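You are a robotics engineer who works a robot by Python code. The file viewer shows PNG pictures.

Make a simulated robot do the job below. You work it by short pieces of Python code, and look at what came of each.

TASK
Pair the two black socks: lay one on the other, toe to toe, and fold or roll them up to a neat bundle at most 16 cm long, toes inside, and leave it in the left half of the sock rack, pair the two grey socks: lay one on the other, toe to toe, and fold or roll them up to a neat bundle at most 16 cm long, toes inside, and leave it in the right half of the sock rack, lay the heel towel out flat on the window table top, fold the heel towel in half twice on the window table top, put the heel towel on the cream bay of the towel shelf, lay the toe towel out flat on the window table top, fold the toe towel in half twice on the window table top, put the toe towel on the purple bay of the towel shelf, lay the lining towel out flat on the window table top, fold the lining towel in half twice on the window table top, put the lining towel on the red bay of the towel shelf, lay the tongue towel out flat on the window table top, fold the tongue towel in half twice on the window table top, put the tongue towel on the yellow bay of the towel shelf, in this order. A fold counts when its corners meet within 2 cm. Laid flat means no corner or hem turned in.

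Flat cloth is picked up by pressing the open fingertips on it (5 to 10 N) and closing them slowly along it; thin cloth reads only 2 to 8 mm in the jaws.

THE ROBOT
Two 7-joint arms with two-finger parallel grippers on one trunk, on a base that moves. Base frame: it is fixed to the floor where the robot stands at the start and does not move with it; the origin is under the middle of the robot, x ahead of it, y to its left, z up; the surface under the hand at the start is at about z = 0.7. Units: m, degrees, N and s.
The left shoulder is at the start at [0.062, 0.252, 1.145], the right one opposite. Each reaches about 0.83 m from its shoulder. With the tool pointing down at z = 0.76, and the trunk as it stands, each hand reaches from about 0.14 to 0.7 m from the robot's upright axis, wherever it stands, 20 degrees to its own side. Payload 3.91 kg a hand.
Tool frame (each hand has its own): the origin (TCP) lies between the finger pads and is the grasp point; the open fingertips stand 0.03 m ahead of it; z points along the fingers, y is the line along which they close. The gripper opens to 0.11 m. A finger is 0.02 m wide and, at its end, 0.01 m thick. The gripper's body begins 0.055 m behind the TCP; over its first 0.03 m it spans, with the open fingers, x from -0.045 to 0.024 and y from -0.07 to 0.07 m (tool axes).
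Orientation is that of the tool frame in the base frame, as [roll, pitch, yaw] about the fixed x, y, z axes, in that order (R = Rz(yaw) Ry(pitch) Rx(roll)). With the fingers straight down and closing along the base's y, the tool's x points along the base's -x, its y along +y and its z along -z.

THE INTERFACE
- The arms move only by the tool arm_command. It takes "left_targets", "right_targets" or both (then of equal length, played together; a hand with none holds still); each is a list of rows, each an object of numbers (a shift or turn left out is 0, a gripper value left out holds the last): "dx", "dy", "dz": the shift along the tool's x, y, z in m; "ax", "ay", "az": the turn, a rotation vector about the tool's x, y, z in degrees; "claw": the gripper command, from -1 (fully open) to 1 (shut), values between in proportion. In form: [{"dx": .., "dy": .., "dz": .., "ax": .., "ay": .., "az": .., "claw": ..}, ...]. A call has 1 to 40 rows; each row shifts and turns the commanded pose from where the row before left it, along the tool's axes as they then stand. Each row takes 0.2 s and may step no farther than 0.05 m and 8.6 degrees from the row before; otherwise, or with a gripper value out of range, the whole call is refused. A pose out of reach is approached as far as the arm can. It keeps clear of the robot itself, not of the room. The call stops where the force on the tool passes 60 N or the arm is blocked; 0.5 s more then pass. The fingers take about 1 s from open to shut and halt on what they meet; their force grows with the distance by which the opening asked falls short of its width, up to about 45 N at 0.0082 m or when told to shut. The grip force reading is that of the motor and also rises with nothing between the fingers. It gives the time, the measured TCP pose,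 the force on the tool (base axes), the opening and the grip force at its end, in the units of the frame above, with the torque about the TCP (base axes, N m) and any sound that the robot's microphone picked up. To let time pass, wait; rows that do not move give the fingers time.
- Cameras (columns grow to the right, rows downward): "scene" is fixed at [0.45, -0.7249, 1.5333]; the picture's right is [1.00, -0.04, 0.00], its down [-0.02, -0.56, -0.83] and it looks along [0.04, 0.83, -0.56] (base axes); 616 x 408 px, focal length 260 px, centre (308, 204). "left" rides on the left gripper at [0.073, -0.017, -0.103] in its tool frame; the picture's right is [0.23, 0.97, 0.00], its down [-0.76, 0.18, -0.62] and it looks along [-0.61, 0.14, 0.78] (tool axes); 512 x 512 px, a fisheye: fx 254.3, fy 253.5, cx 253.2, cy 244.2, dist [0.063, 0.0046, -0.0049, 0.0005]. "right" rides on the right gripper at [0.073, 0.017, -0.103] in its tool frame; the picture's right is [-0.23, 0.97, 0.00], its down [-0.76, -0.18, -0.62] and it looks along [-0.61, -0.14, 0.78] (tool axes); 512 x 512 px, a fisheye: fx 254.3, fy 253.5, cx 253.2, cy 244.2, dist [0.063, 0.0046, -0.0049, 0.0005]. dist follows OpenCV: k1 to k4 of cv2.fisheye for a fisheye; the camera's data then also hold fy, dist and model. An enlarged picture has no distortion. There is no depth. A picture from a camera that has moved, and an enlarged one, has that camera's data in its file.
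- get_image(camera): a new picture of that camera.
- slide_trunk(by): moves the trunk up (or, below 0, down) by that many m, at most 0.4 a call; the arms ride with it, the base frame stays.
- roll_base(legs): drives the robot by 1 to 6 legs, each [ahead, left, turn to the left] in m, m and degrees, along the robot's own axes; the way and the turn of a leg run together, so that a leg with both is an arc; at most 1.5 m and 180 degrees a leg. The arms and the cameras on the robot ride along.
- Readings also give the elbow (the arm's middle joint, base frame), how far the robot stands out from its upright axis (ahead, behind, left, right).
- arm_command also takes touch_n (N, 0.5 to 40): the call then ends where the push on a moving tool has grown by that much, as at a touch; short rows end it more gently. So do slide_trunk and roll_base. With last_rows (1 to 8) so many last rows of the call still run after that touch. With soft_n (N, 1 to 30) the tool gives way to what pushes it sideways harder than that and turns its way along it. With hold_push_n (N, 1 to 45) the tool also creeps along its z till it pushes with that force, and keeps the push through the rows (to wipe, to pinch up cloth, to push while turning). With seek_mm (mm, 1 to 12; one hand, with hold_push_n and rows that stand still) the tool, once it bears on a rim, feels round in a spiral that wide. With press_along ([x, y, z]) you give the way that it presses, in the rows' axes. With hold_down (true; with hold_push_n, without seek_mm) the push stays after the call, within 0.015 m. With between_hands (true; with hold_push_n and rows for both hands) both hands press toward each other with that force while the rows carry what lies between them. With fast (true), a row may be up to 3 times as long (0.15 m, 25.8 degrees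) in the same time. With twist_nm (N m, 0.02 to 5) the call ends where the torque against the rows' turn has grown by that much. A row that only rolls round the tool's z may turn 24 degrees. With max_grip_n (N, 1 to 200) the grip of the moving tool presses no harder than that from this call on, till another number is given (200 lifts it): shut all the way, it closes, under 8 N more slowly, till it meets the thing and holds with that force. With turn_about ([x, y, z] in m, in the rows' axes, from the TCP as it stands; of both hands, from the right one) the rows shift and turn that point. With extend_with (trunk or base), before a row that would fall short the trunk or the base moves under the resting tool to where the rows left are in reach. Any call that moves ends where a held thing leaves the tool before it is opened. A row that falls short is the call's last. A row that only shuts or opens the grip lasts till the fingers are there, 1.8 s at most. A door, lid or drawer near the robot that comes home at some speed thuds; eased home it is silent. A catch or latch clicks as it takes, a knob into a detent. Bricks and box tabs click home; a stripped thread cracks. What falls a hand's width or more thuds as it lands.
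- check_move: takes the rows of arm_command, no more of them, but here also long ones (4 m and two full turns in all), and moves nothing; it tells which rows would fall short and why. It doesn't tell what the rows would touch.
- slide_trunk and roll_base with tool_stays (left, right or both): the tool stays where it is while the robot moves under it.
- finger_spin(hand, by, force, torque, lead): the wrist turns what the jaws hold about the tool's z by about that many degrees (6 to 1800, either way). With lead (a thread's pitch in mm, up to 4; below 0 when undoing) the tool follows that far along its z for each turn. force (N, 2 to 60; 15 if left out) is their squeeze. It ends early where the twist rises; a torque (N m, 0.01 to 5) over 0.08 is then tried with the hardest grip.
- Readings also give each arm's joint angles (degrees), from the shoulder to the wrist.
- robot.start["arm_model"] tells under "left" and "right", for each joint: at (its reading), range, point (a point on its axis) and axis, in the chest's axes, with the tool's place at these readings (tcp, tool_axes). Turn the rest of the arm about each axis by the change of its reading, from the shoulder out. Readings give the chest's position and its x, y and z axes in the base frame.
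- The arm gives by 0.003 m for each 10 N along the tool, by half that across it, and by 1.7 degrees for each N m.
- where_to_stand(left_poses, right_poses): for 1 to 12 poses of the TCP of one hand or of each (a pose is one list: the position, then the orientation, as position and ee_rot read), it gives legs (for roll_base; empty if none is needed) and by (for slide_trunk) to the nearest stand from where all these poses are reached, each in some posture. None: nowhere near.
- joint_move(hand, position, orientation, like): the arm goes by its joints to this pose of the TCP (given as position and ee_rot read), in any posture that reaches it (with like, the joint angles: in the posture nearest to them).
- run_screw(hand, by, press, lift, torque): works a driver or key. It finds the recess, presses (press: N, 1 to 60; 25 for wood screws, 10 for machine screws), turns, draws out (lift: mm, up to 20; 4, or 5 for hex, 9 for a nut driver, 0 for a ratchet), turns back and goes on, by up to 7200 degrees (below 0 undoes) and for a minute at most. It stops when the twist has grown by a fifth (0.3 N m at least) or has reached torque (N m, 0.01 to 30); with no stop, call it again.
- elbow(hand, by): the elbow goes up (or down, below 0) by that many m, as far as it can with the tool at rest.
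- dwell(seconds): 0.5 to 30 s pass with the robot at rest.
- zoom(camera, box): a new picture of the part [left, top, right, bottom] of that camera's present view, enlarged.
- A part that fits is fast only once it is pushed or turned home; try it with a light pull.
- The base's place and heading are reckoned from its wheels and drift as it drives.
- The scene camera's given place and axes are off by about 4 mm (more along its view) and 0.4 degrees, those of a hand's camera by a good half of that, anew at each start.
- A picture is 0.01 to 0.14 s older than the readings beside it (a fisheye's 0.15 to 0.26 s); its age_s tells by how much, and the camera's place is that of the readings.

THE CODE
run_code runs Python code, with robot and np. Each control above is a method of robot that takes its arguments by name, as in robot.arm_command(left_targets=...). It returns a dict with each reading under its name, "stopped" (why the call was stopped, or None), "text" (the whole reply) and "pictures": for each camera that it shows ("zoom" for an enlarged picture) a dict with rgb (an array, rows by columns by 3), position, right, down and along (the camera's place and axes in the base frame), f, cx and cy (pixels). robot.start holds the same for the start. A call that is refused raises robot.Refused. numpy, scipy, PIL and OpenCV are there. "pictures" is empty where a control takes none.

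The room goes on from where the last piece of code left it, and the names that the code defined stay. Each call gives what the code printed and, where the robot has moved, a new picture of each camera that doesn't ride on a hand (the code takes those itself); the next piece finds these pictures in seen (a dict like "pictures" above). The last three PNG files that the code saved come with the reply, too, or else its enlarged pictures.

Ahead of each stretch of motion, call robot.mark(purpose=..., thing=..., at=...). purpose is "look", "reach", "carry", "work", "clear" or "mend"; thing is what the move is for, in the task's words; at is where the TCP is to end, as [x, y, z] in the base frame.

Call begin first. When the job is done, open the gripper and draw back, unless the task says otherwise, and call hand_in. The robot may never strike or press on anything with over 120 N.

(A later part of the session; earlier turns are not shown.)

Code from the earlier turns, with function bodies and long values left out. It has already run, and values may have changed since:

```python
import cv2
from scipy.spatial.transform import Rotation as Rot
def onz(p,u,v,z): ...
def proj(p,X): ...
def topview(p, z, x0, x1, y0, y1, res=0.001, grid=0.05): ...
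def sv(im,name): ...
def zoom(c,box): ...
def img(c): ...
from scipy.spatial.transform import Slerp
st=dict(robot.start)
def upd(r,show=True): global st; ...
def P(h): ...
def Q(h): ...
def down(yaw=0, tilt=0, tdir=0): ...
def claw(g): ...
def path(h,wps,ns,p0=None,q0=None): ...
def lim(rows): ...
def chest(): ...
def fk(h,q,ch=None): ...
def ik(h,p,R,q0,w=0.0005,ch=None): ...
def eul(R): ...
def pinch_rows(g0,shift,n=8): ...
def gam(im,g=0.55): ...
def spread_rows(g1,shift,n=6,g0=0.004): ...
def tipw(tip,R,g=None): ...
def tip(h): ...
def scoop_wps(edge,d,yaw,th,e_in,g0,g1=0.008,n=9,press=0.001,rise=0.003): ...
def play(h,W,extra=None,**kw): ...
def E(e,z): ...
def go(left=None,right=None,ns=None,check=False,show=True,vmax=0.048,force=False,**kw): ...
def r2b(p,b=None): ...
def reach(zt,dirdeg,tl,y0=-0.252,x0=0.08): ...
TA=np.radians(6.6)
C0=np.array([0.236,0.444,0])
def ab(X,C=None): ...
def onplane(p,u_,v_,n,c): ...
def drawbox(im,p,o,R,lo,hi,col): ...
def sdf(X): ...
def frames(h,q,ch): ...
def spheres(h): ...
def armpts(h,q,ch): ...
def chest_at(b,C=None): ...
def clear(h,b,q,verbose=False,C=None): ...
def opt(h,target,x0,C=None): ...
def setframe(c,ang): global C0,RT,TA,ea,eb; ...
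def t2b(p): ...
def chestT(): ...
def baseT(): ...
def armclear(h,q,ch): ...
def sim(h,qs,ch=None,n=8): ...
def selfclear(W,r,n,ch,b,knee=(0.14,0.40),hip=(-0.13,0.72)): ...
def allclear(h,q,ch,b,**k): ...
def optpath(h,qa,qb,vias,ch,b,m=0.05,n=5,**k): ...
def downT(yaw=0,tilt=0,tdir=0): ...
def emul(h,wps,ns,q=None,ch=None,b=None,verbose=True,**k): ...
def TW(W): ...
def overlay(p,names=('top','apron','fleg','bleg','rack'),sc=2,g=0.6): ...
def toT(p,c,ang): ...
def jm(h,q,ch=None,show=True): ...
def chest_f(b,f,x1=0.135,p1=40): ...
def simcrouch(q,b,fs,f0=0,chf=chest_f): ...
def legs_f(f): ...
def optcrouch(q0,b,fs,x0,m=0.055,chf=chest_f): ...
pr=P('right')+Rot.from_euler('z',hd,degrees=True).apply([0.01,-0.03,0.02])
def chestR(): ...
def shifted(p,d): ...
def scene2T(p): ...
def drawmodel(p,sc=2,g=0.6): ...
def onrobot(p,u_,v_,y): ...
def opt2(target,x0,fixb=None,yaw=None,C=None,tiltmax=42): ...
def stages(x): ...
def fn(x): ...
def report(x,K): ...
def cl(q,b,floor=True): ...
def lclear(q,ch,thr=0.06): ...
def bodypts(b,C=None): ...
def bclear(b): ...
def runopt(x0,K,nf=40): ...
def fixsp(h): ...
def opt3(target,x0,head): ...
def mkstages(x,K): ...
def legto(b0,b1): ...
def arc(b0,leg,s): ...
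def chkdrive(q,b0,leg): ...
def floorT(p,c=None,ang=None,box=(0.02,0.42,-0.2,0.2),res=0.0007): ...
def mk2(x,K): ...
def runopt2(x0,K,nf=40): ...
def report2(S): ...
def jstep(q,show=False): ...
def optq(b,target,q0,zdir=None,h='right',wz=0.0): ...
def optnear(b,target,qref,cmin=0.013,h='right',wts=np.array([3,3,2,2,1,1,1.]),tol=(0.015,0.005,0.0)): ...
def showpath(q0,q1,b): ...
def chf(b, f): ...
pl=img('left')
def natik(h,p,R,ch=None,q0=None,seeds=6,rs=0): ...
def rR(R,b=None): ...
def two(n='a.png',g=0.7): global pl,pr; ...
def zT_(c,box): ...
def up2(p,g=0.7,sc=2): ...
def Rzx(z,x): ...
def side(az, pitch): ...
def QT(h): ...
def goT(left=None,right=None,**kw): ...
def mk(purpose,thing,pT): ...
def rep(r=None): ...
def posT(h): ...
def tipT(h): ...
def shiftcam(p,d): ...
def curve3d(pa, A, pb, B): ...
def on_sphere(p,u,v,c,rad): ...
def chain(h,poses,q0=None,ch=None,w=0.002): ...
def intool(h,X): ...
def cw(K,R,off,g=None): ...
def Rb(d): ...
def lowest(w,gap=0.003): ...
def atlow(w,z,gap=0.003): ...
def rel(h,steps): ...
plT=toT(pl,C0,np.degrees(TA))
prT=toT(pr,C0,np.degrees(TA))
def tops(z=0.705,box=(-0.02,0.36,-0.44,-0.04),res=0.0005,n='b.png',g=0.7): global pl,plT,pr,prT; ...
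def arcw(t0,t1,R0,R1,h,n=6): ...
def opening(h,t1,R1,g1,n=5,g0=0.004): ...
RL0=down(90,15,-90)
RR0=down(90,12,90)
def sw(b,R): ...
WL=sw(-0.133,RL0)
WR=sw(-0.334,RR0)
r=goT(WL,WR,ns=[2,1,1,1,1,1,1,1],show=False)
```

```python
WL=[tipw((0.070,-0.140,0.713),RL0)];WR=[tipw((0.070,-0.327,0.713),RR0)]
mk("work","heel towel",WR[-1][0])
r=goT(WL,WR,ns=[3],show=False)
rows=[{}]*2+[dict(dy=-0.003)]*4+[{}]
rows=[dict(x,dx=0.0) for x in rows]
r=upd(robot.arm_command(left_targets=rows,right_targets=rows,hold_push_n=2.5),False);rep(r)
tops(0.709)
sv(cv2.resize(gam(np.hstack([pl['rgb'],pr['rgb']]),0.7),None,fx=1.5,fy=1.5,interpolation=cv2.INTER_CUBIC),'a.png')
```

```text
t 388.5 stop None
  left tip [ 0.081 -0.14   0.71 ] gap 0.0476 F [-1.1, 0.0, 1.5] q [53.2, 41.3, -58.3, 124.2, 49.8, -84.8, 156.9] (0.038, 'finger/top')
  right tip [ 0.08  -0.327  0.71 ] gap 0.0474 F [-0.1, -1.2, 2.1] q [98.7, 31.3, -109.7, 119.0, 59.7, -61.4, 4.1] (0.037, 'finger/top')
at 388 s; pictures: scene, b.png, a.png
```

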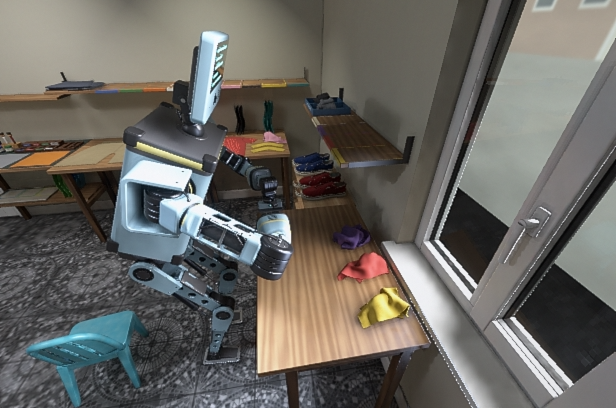

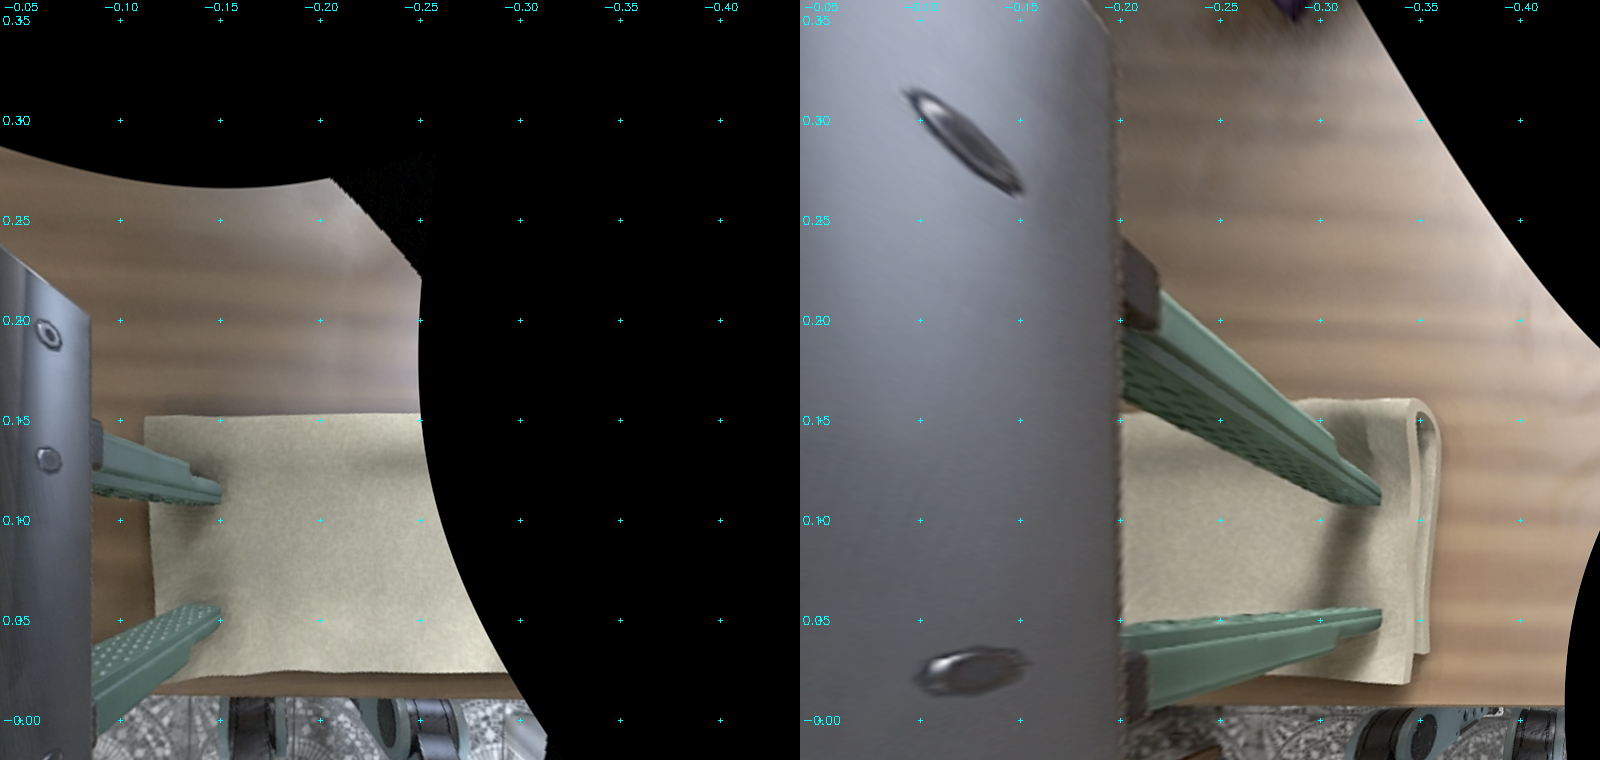

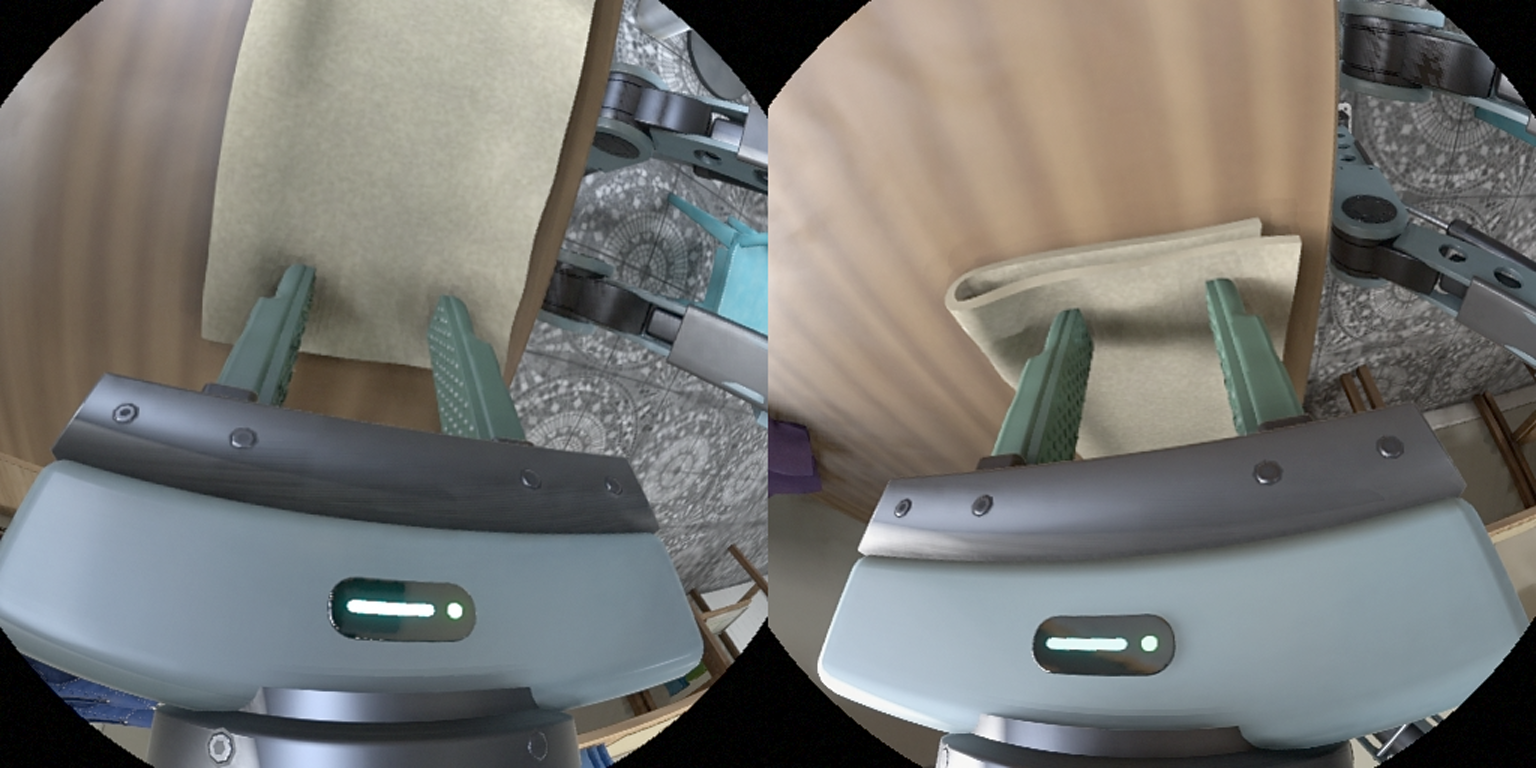

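```python
WL=[tipw((0.08,-0.138,0.735),down(80,12,-90),0.034),tipw((0.05,-0.135,0.755),down(0,5,-90))]
WR=[tipw((0.08,-0.329,0.735),down(80,10,90),0.034),tipw((0.05,-0.33,0.755),down(0,5,90))]
mk("reach","heel towel",WR[-1][0])
r=goT(WL,WR,ns=[2,8],show=False);rep(r)
tops(0.707,box=(-0.02,0.2,-0.40,-0.08),res=0.0004)
zl=zT_('left',[130,60,380,290]);zr=zT_('right',[130,60,380,290]);sv(np.hstack([up2(zl,sc=1.5),up2(zr,sc=1.5)]),'a.png')
```

```text
t 391.3 stop None
  left tip [ 0.05  -0.137  0.755] gap 0.0345 F [-0.4, -0.5, -0.3] q [72.0, 41.3, -76.6, 133.1, 53.7, -93.9, 85.5] (0.081, 'finger/top')
  right tip [ 0.051 -0.329  0.753] gap 0.0347 F [0.0, -0.5, -0.2] q [89.4, 29.4, -94.5, 126.5, 59.1, -85.8, 97.1] (0.08, 'finger/top')
at 391 s; pictures: scene, b.png, a.png
```

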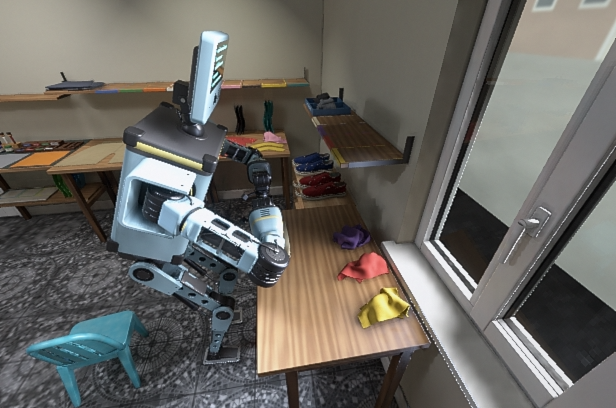

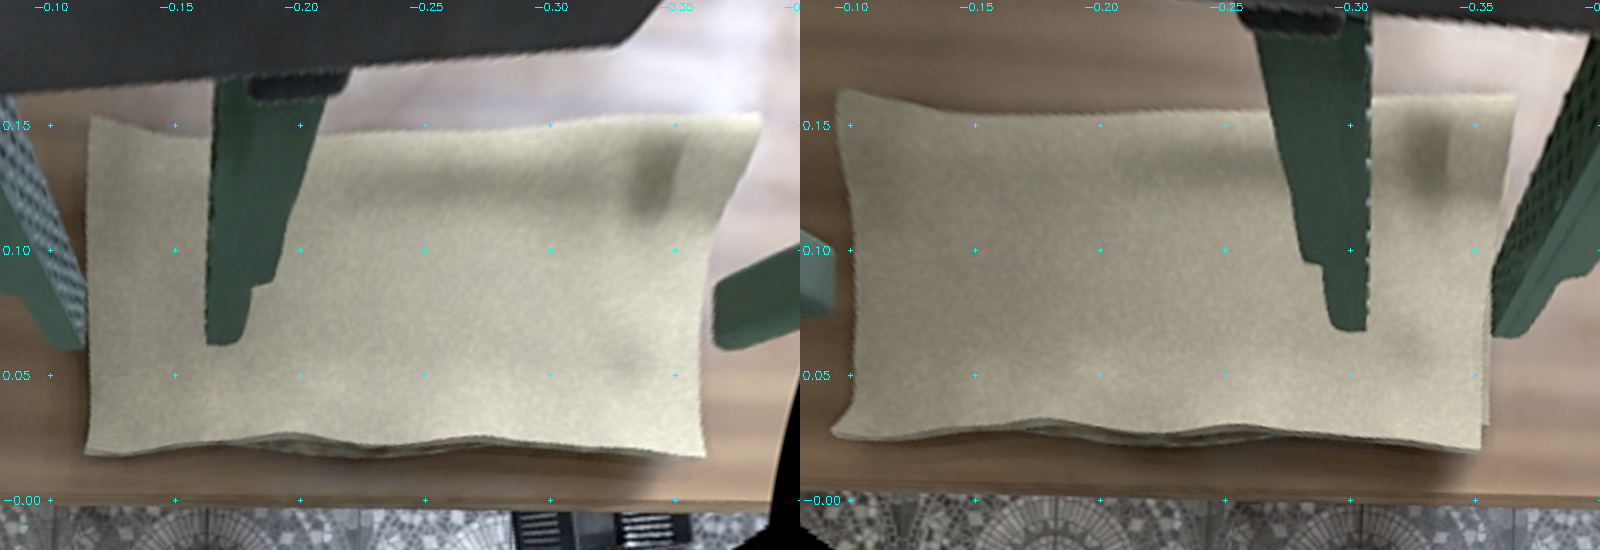

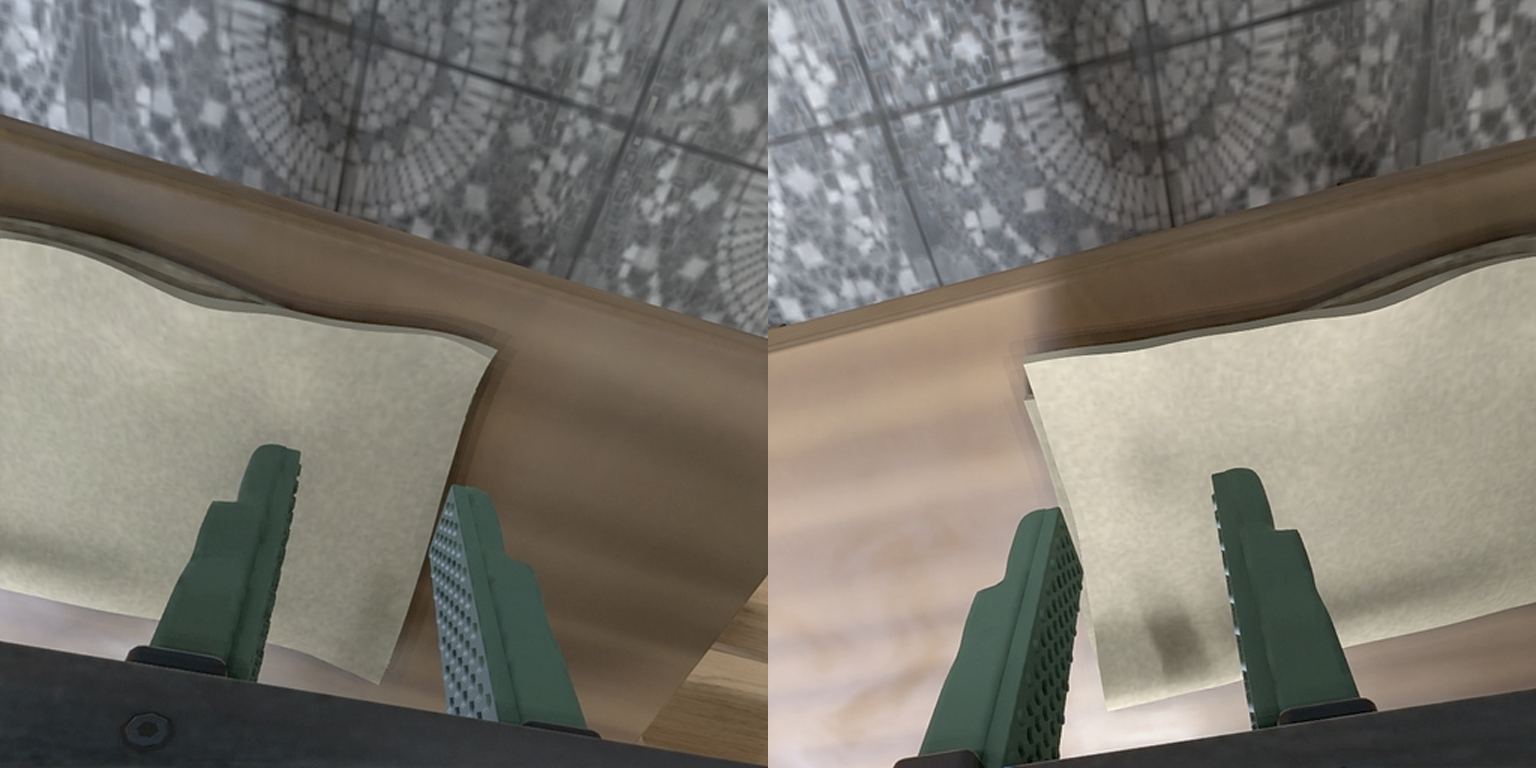

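```python
RN=Rb(20)*down(0);RF=Rb(-20)*down(180)
WL=[tipw((0.045,-0.135,0.755),Rb(10)*down(0),0.036),tipw((0.045,-0.139,0.75),RN),tipw((0.045,-0.141,0.74),RN)]
WR=[tipw((0.13,-0.31,0.775),down(75,10,150),0.036),tipw((0.15,-0.21,0.765),Rb(-18)*down(160)),tipw((0.127,-0.141,0.74),RF)]
chain('left',WL);chain('right',WR);goT(WL,WR,ns=[9,10,4],check=True)
AL=arcw((0.045,-0.156,0.708),(0.045,-0.296,0.725),RN,RN,0.065);AR=arcw((0.127,-0.156,0.708),(0.127,-0.296,0.725),RF,RF,0.065)
EL=[tipw((0.045,-0.34,0.725),RN)];ER=[tipw((0.127,-0.34,0.725),RF)]
goT(WL+AL+EL,WR+AR+ER,ns=[9,10,4]+[1]*7,check=True)
```

```text
left [ 0.04  -0.135  0.785] 0.004 [ 78.  39. -88. 138.  42. -98.  96.] (0.086, 'finger/top')
left [ 0.035 -0.139  0.778] 0.006 [  82.   36. -101.  141.   29.  -98.  105.] (0.076, 'finger/top')
left [ 0.035 -0.141  0.768] 0.005 [ 79.  36. -99. 139.  26. -98. 103.] (0.068, 'finger/top')
right [ 0.135 -0.313  0.805] 0.001 [ 82.  22. -73. 106.  69. -98.   1.] (0.101, 'finger/top')
right [ 0.159 -0.21   0.794] 0.0 [ 89.   1. -79.  76.  77. -98. -88.] (0.091, 'finger/top')
right [ 0.137 -0.141  0.768] 0.001 [  88.  -11.  -83.   62.   78.  -94. -109.] (0.066, 'finger/top')
[10, 11, 4] every row is in reach
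[10, 11, 4, 1, 1, 1, 1, 1, 1, 1] every row is in reach
at 391 s; pictures: scene
```

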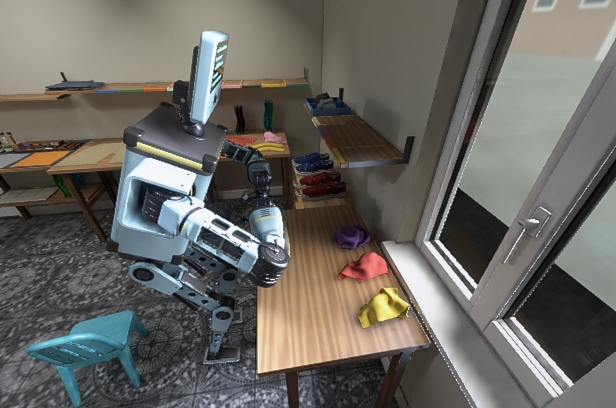

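```python
def armarm(ql,qr):
    A,ra,na,_,_=armpts('left',ql,chestT());B,rb,nb,_,_=armpts('right',qr,chestT());D=np.linalg.norm(A[:,None]-B[None],axis=2)-ra[:,None]-rb[None];i,j=np.unravel_index(D.argmin(),D.shape);return round(float(D.min()),3),na[i],nb[j]
def both(WL,WR):
    ql=np.array(st['left_joint angles']);qr=np.array(st['right_joint angles'])
    for a_,b_ in zip(WL,WR):
        ql,e1=ik('left',a_[0],a_[1],ql,ch=chestT());qr,e2=ik('right',b_[0],b_[1],qr,ch=chestT());print(e1,e2,armarm(ql,qr),ql.round(),qr.round())
both(WL+[AL[2],AL[-1]]+EL,WR+[AR[2],AR[-1]]+ER)
```

```text
0.0 0.0 (0.069, 'body', 'body') [  72.   38.  -82.  138.   40. -101.   92.] [ 97.  24. -90. 106.  79. -83.   6.]
0.0 0.0 (0.083, 'body', 'body') [  70.   37.  -89.  141.   24. -103.   95.] [ 97.   2. -90.  76.  88. -90. -87.]
0.0 0.0 (0.061, 'body', 'body') [  69.   37.  -90.  139.   23. -102.   95.] [  94.  -11.  -92.   62.   87.  -88. -108.]
0.0 0.0 (0.061, 'body', 'body') [  72.   18.  -86.  134.   29. -115.   99.] [  97.    5.  -89.   84.   90.  -91. -103.]
0.0 0.0 (0.061, 'body', 'body') [  69.    8.  -91.  117.   23. -108.   99.] [  93.   16.  -93.   88.   86.  -86. -108.]
0.0 0.0 (0.062, 'body', 'body') [  69.    0.  -91.  109.   23. -107.   99.] [  93.   23.  -93.   93.   86.  -86. -110.]
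at 391 s; pictures: none, as the robot has not moved
```

```python
mk("reach","heel towel",WR[-1][0])
r=goT(WL,WR,ns=[9,10,4],show=False);rep(r)
tops(0.709,box=(-0.02,0.2,-0.40,-0.08),res=0.0004)
sv(cv2.resize(gam(np.hstack([pl['rgb'],pr['rgb']]),0.7),None,fx=1.5,fy=1.5,interpolation=cv2.INTER_CUBIC),'a.png')
```

```text
t 396.8 stop None
  left tip [ 0.046 -0.141  0.739] gap 0.0355 F [-0.2, 0.0, -0.9] q [69.2, 37.0, -89.9, 139.0, 22.3, -101.5, 95.7] (0.065, 'finger/top')
  right tip [ 0.124 -0.141  0.742] gap 0.0358 F [-0.3, 0.1, -0.4] q [96.0, -10.9, -95.2, 62.7, 91.0, -85.4, -107.4] (0.067, 'finger/top')
at 397 s; pictures: scene, b.png, a.png
```

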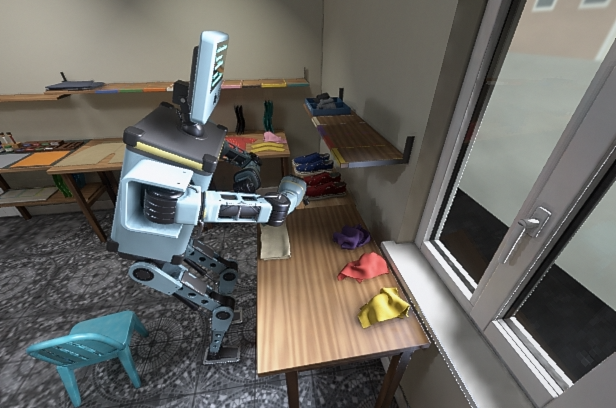

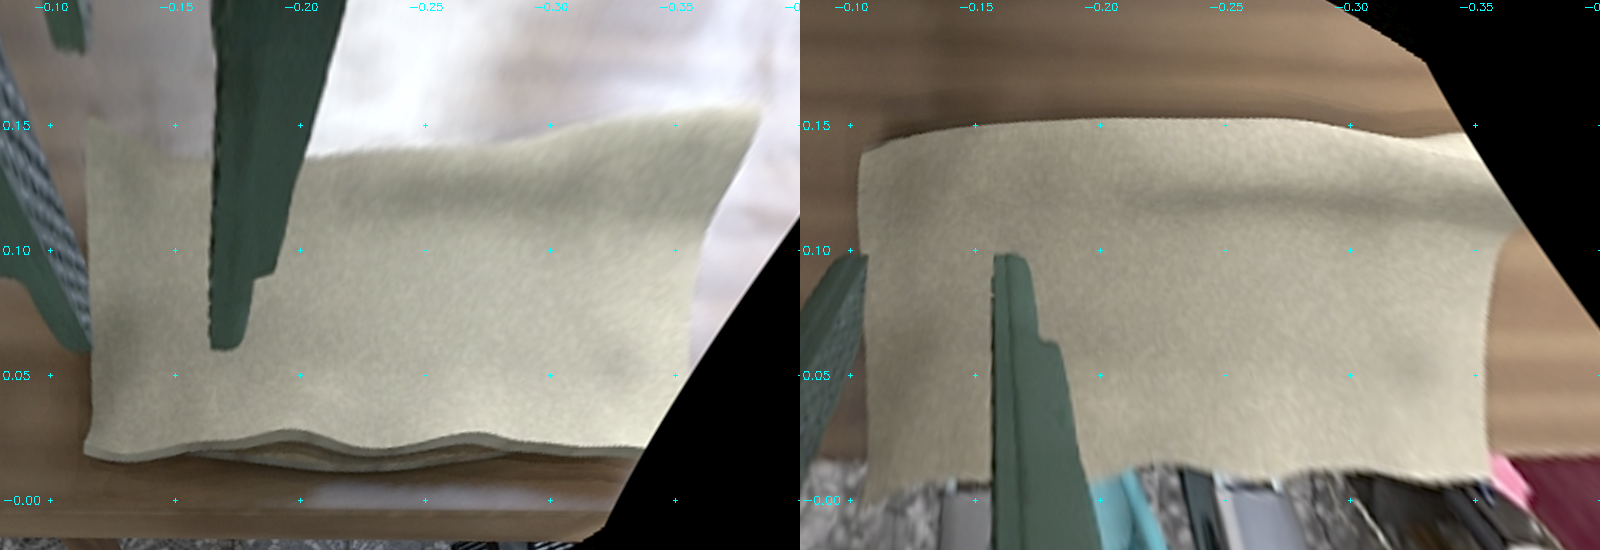

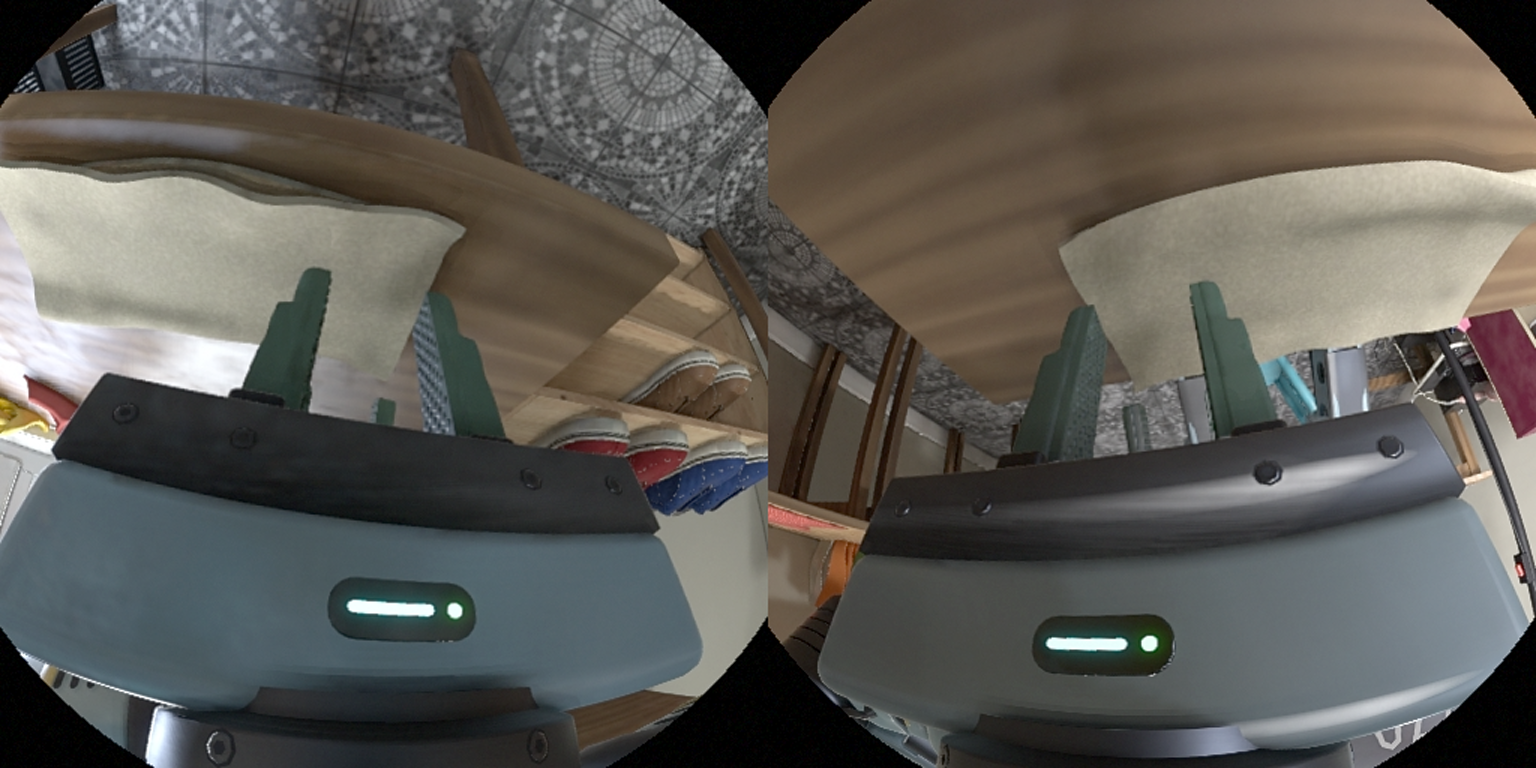

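```python
ims=[]
for h in('left','right'):
    z=zT_(h,[190,150,320,250]);im=up2(z,0.6,1.5);g=st[h+'_finger_gap']
    for sy in(-1,1):
        for sx in(-1,1):
            for zz in (0.03,0.0):
                uv=proj(z,posT(h)+QT(h).apply([sx*0.01,sy*g/2,zz]))*1.5+0.25;cv2.drawMarker(im,(int(uv[0]),int(uv[1])),(255,0,0) if zz else (255,255,0),markerSize=9)
    ims.append(im);print(z['f']*1.5)
sv(np.hstack(ims),'a.png')
```

```text
1419.75
1419.75
at 397 s; pictures: a.png
```

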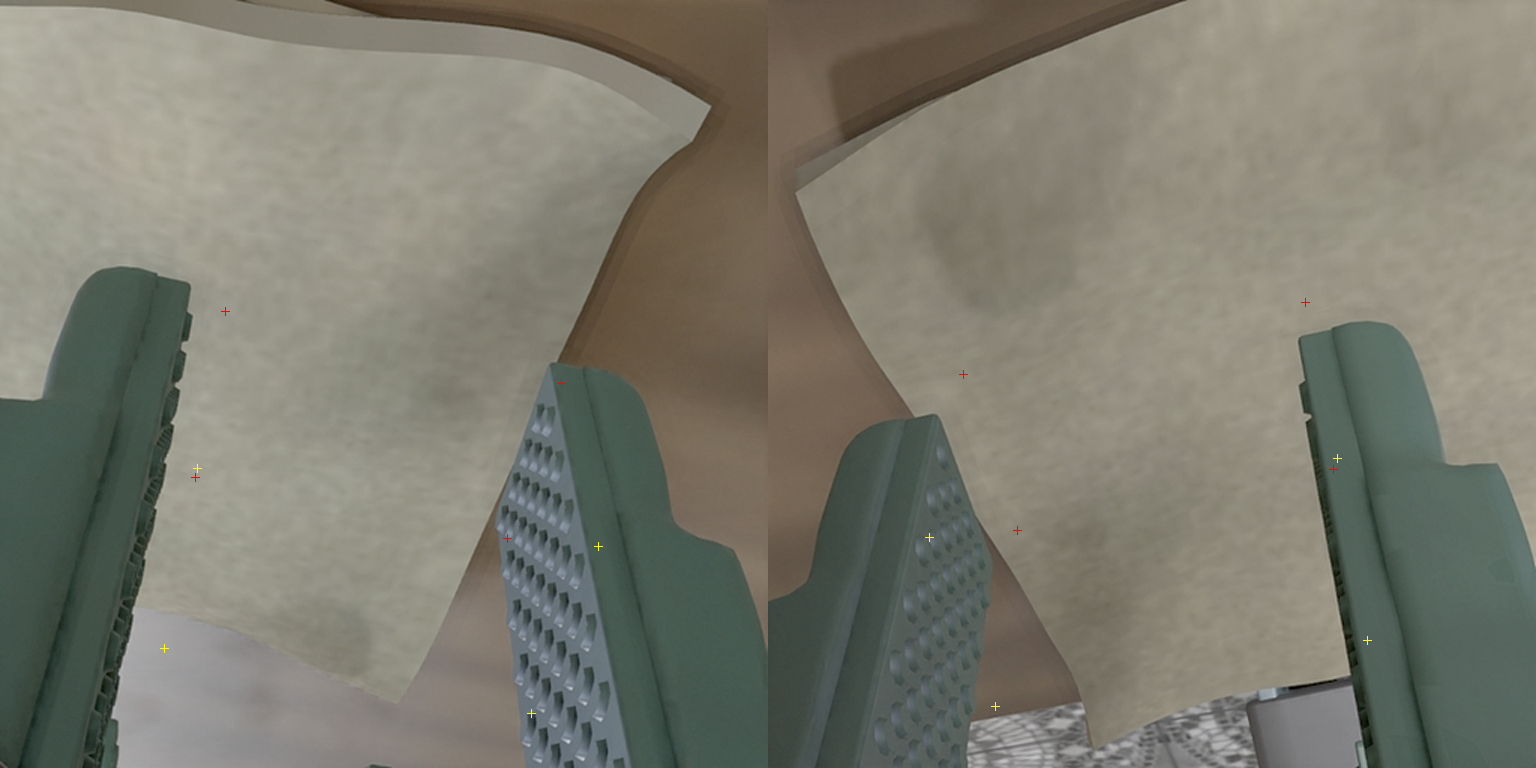

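```python
CAMFIX={'left':np.array([-0.0014,0.0026,-0.0016]),'right':np.array([0.0026,0.0024,0.0025])}
def fixT(p,h):
    q=toT(p,C0,np.degrees(TA));q['position']=q['position']+QT(h).apply(CAMFIX[h]);return q
def zT_(c,box): return fixT(zoom(c,box),c)
def tops(z=0.705,box=(-0.02,0.36,-0.44,-0.04),res=0.0005,n='b.png',g=0.7,raw='a.png'):
    global pl,pr,plT,prT
    pl=img('left');pr=img('right');plT=fixT(pl,'left');prT=fixT(pr,'right')
    sv(gam(np.hstack([topview(plT,z,*box,res=res),topview(prT,z,*box,res=res)]),g),n)
    if raw: sv(cv2.resize(gam(np.hstack([pl['rgb'],pr['rgb']]),g),None,fx=1.5,fy=1.5,interpolation=cv2.INTER_CUBIC),raw)
def jaws(n='a.png',box=(150,90,350,290)):
    global zl,zr
    zl=zT_('left',list(box));zr=zT_('right',list(box));sv(np.hstack([up2(zl,sc=1.5),up2(zr,sc=1.5)]),n)
WL=[tipw((0.047,-0.139,0.7135),RN)];WR=[tipw((0.127,-0.134,0.7135),RF)]
r=goT(WL,WR,ns=[3],show=False)
mk("work","heel towel",WR[-1][0])
rl=[dict(claw=claw(0.036))]*3+pinch_rows(0.036,-0.013,7);rr=[dict(claw=claw(0.036))]*3+pinch_rows(0.036,0.013,7)
r=upd(robot.arm_command(left_targets=rl,right_targets=rr,hold_push_n=9),False);rep(r)
jaws()
```

```text
t 405.0 stop None
  left tip [ 0.051 -0.152  0.709] gap 0.0057 F [-0.9, 2.0, 10.4] q [67.2, 35.3, -91.3, 133.2, 19.4, -97.5, 94.2] (0.036, 'finger/top')
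  right tip [ 0.125 -0.145  0.709] gap 0.0061 F [-1.6, 1.8, 9.1] q [93.2, -11.5, -97.4, 58.9, 90.3, -82.4, -110.7] (0.035, 'finger/top')
at 405 s; pictures: scene, a.png
```

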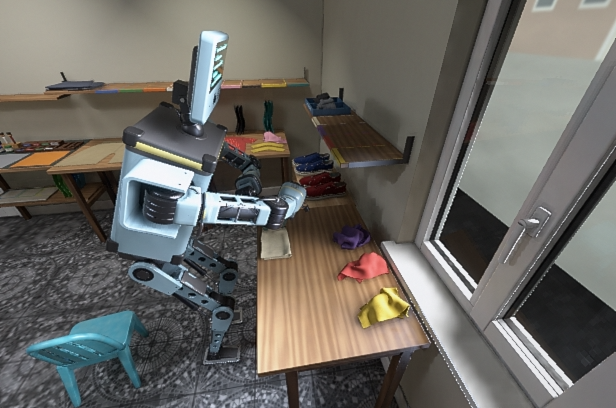

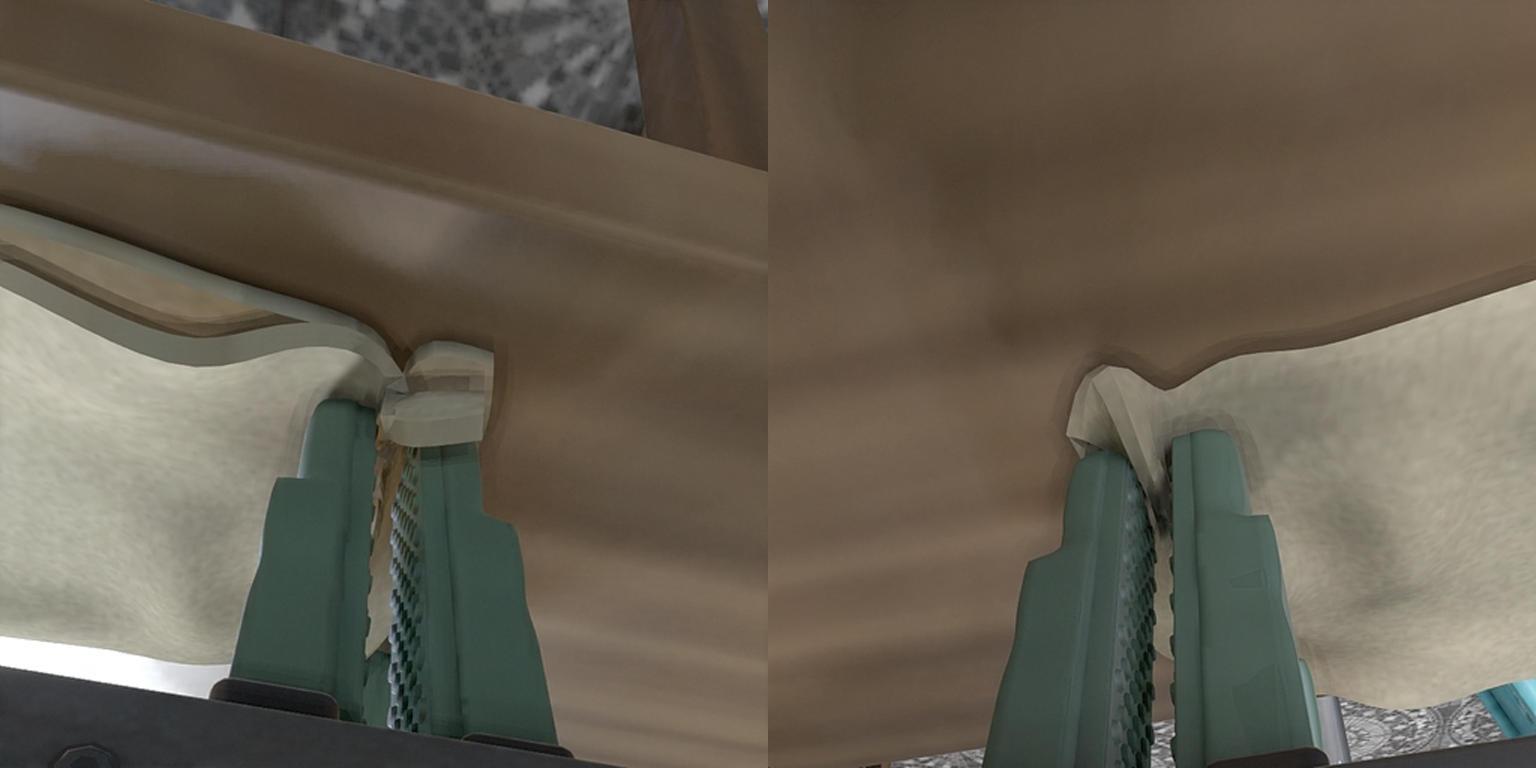

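```python
AL=arcw(tipT('left'),(0.049,-0.297,0.728),RN,RN,0.062);AR=arcw(tipT('right'),(0.127,-0.295,0.730),RF,RF,0.062)
mk("work","heel towel",AR[-1][0])
r=goT(AL[:1],AR[:1],ns=[3],show=False);rep(r)
jaws(box=(110,50,390,300))
z=zoom('scene',[240,200,320,270]); Zs=scene2T(z);sv(up2(z),'c.png')
```

```text
t 406.1 stop None
  left tip [ 0.05  -0.163  0.735] gap 0.0054 F [1.4, 0.9, -0.4] q [68.5, 32.6, -88.5, 135.8, 22.8, -103.1, 94.6] (0.063, 'finger/top')
  right tip [ 0.125 -0.158  0.738] gap 0.0052 F [-1.0, 0.0, -0.6] q [95.9, -7.9, -95.7, 66.2, 90.7, -84.9, -106.8] (0.063, 'finger/top')
at 406 s; pictures: scene, a.png, c.png
```

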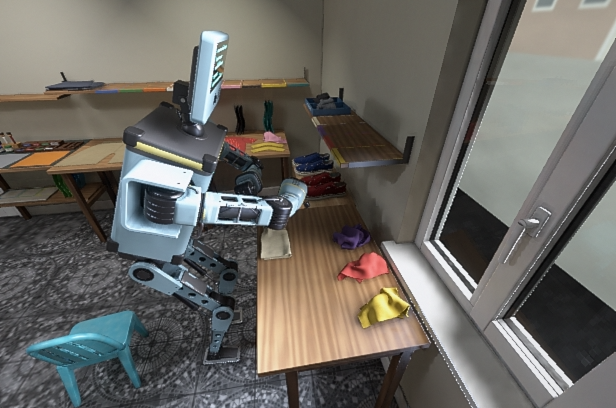

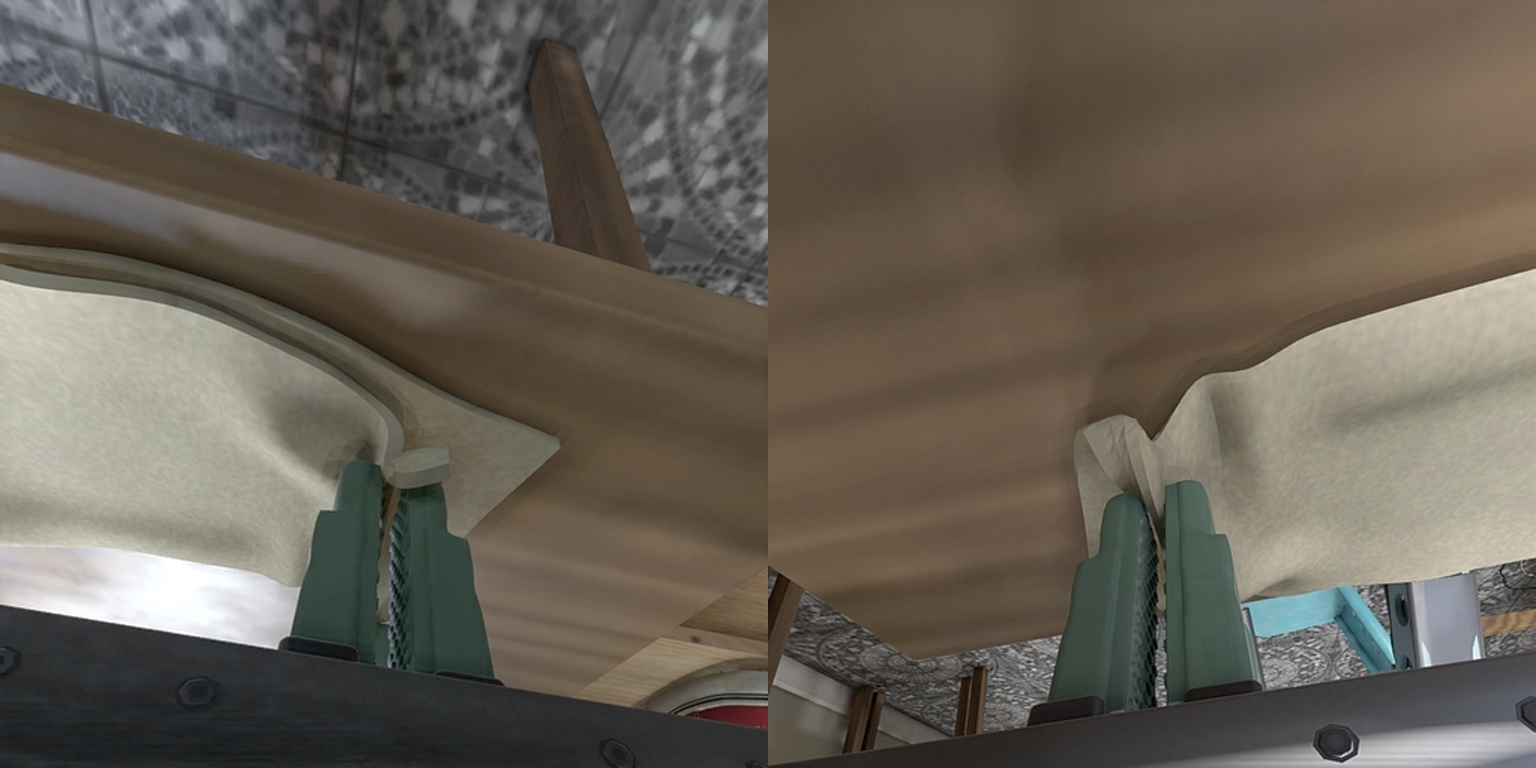

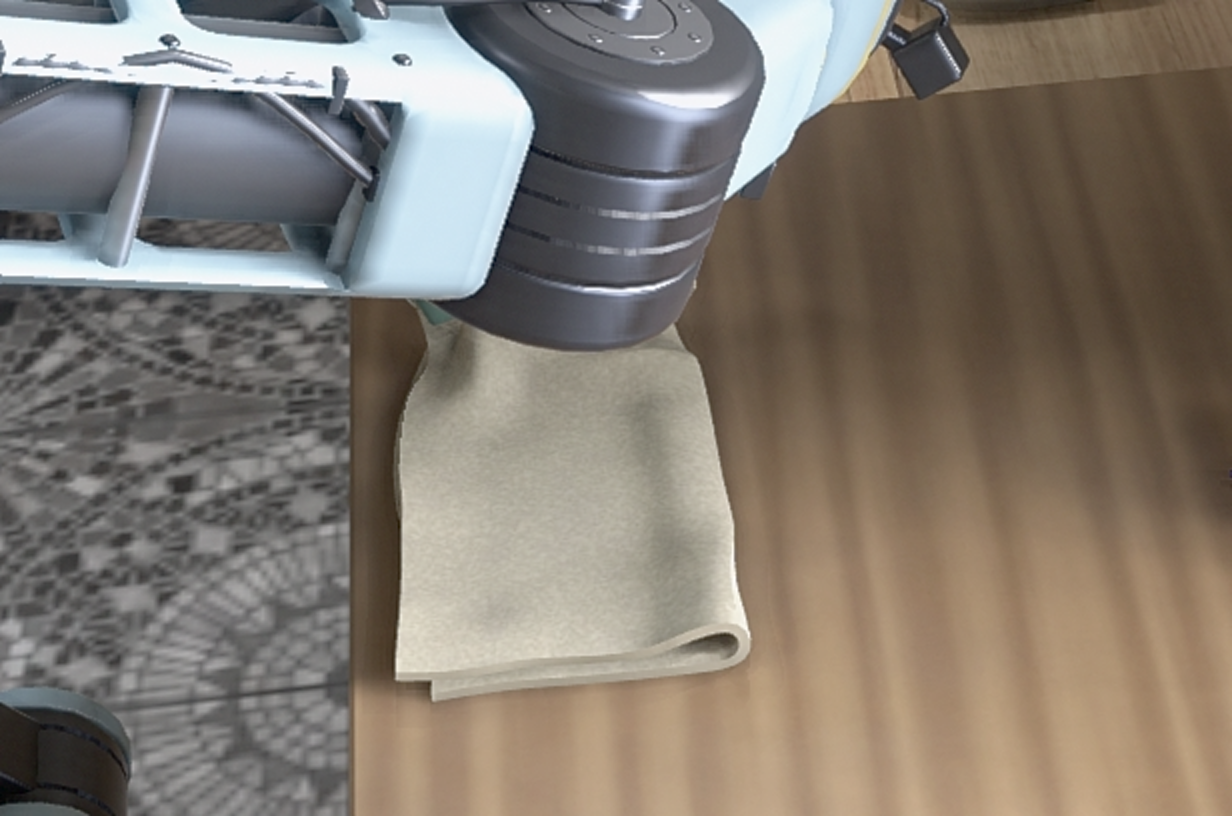

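```python
print('bottom corner',onz(zl,560/1.5,440/1.5,0.703),'top',intool('left',onz(zl,448/1.5,470/1.5,tipT('left')[2])))
print(onz(Zs,396/2,680/2,0.705),onz(Zs,433/2,700/2,0.70))
RN5=Rb(6)*down(0);RF35=Rb(-33)*down(180)
WL=[tipw((0.054,-0.154,0.718),RN5),tipw((0.054,-0.149,0.717),RN5,0.016),tipw((0.054,-0.144,0.717),RN5,0.027),tipw((0.054,-0.139,0.717),RN5,0.038),tipw((0.052,-0.138,0.719),RN5,0.048),tipw((0.048,-0.144,0.728),RN5,0.056)]
WR=[tipw((0.129,-0.149,0.716),RF35)]*6
both(WL[:1],WR[:1])
mk("mend","heel towel",WL[-1][0])
r=goT(WL,WR,ns=[4,1,1,1,1,2],show=False);rep(r)
jaws(box=(110,50,390,300));tops(0.707,box=(-0.02,0.2,-0.40,-0.08),res=0.0004,raw=None)
```

```text
bottom corner [ 0.04367686 -0.10976014  0.703     ] top [0.0135 0.0137 0.0252]
[ 0.01537923 -0.35478304  0.705     ] [ 0.02842186 -0.36225395  0.7       ]
0.0 0.0 (0.053, 'body', 'body') [ 69.  34. -82. 129.  40. -98.  88.] [  91.  -18.  -92.   39.   97.  -92. -124.]
t 408.4 stop None
  left tip [ 0.049 -0.143  0.73 ] gap 0.056 F [0.7, 0.2, 0.6] q [69.3, 36.8, -81.3, 131.9, 41.4, -98.3, 89.0] (0.058, 'finger/top')
  right tip [ 0.13  -0.149  0.715] gap 0.0051 F [-0.5, 0.7, 1.8] q [91.0, -18.5, -93.0, 37.6, 97.6, -92.7, -124.8] (0.039, 'finger/top')
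at 408 s; pictures: scene, a.png, b.png
```

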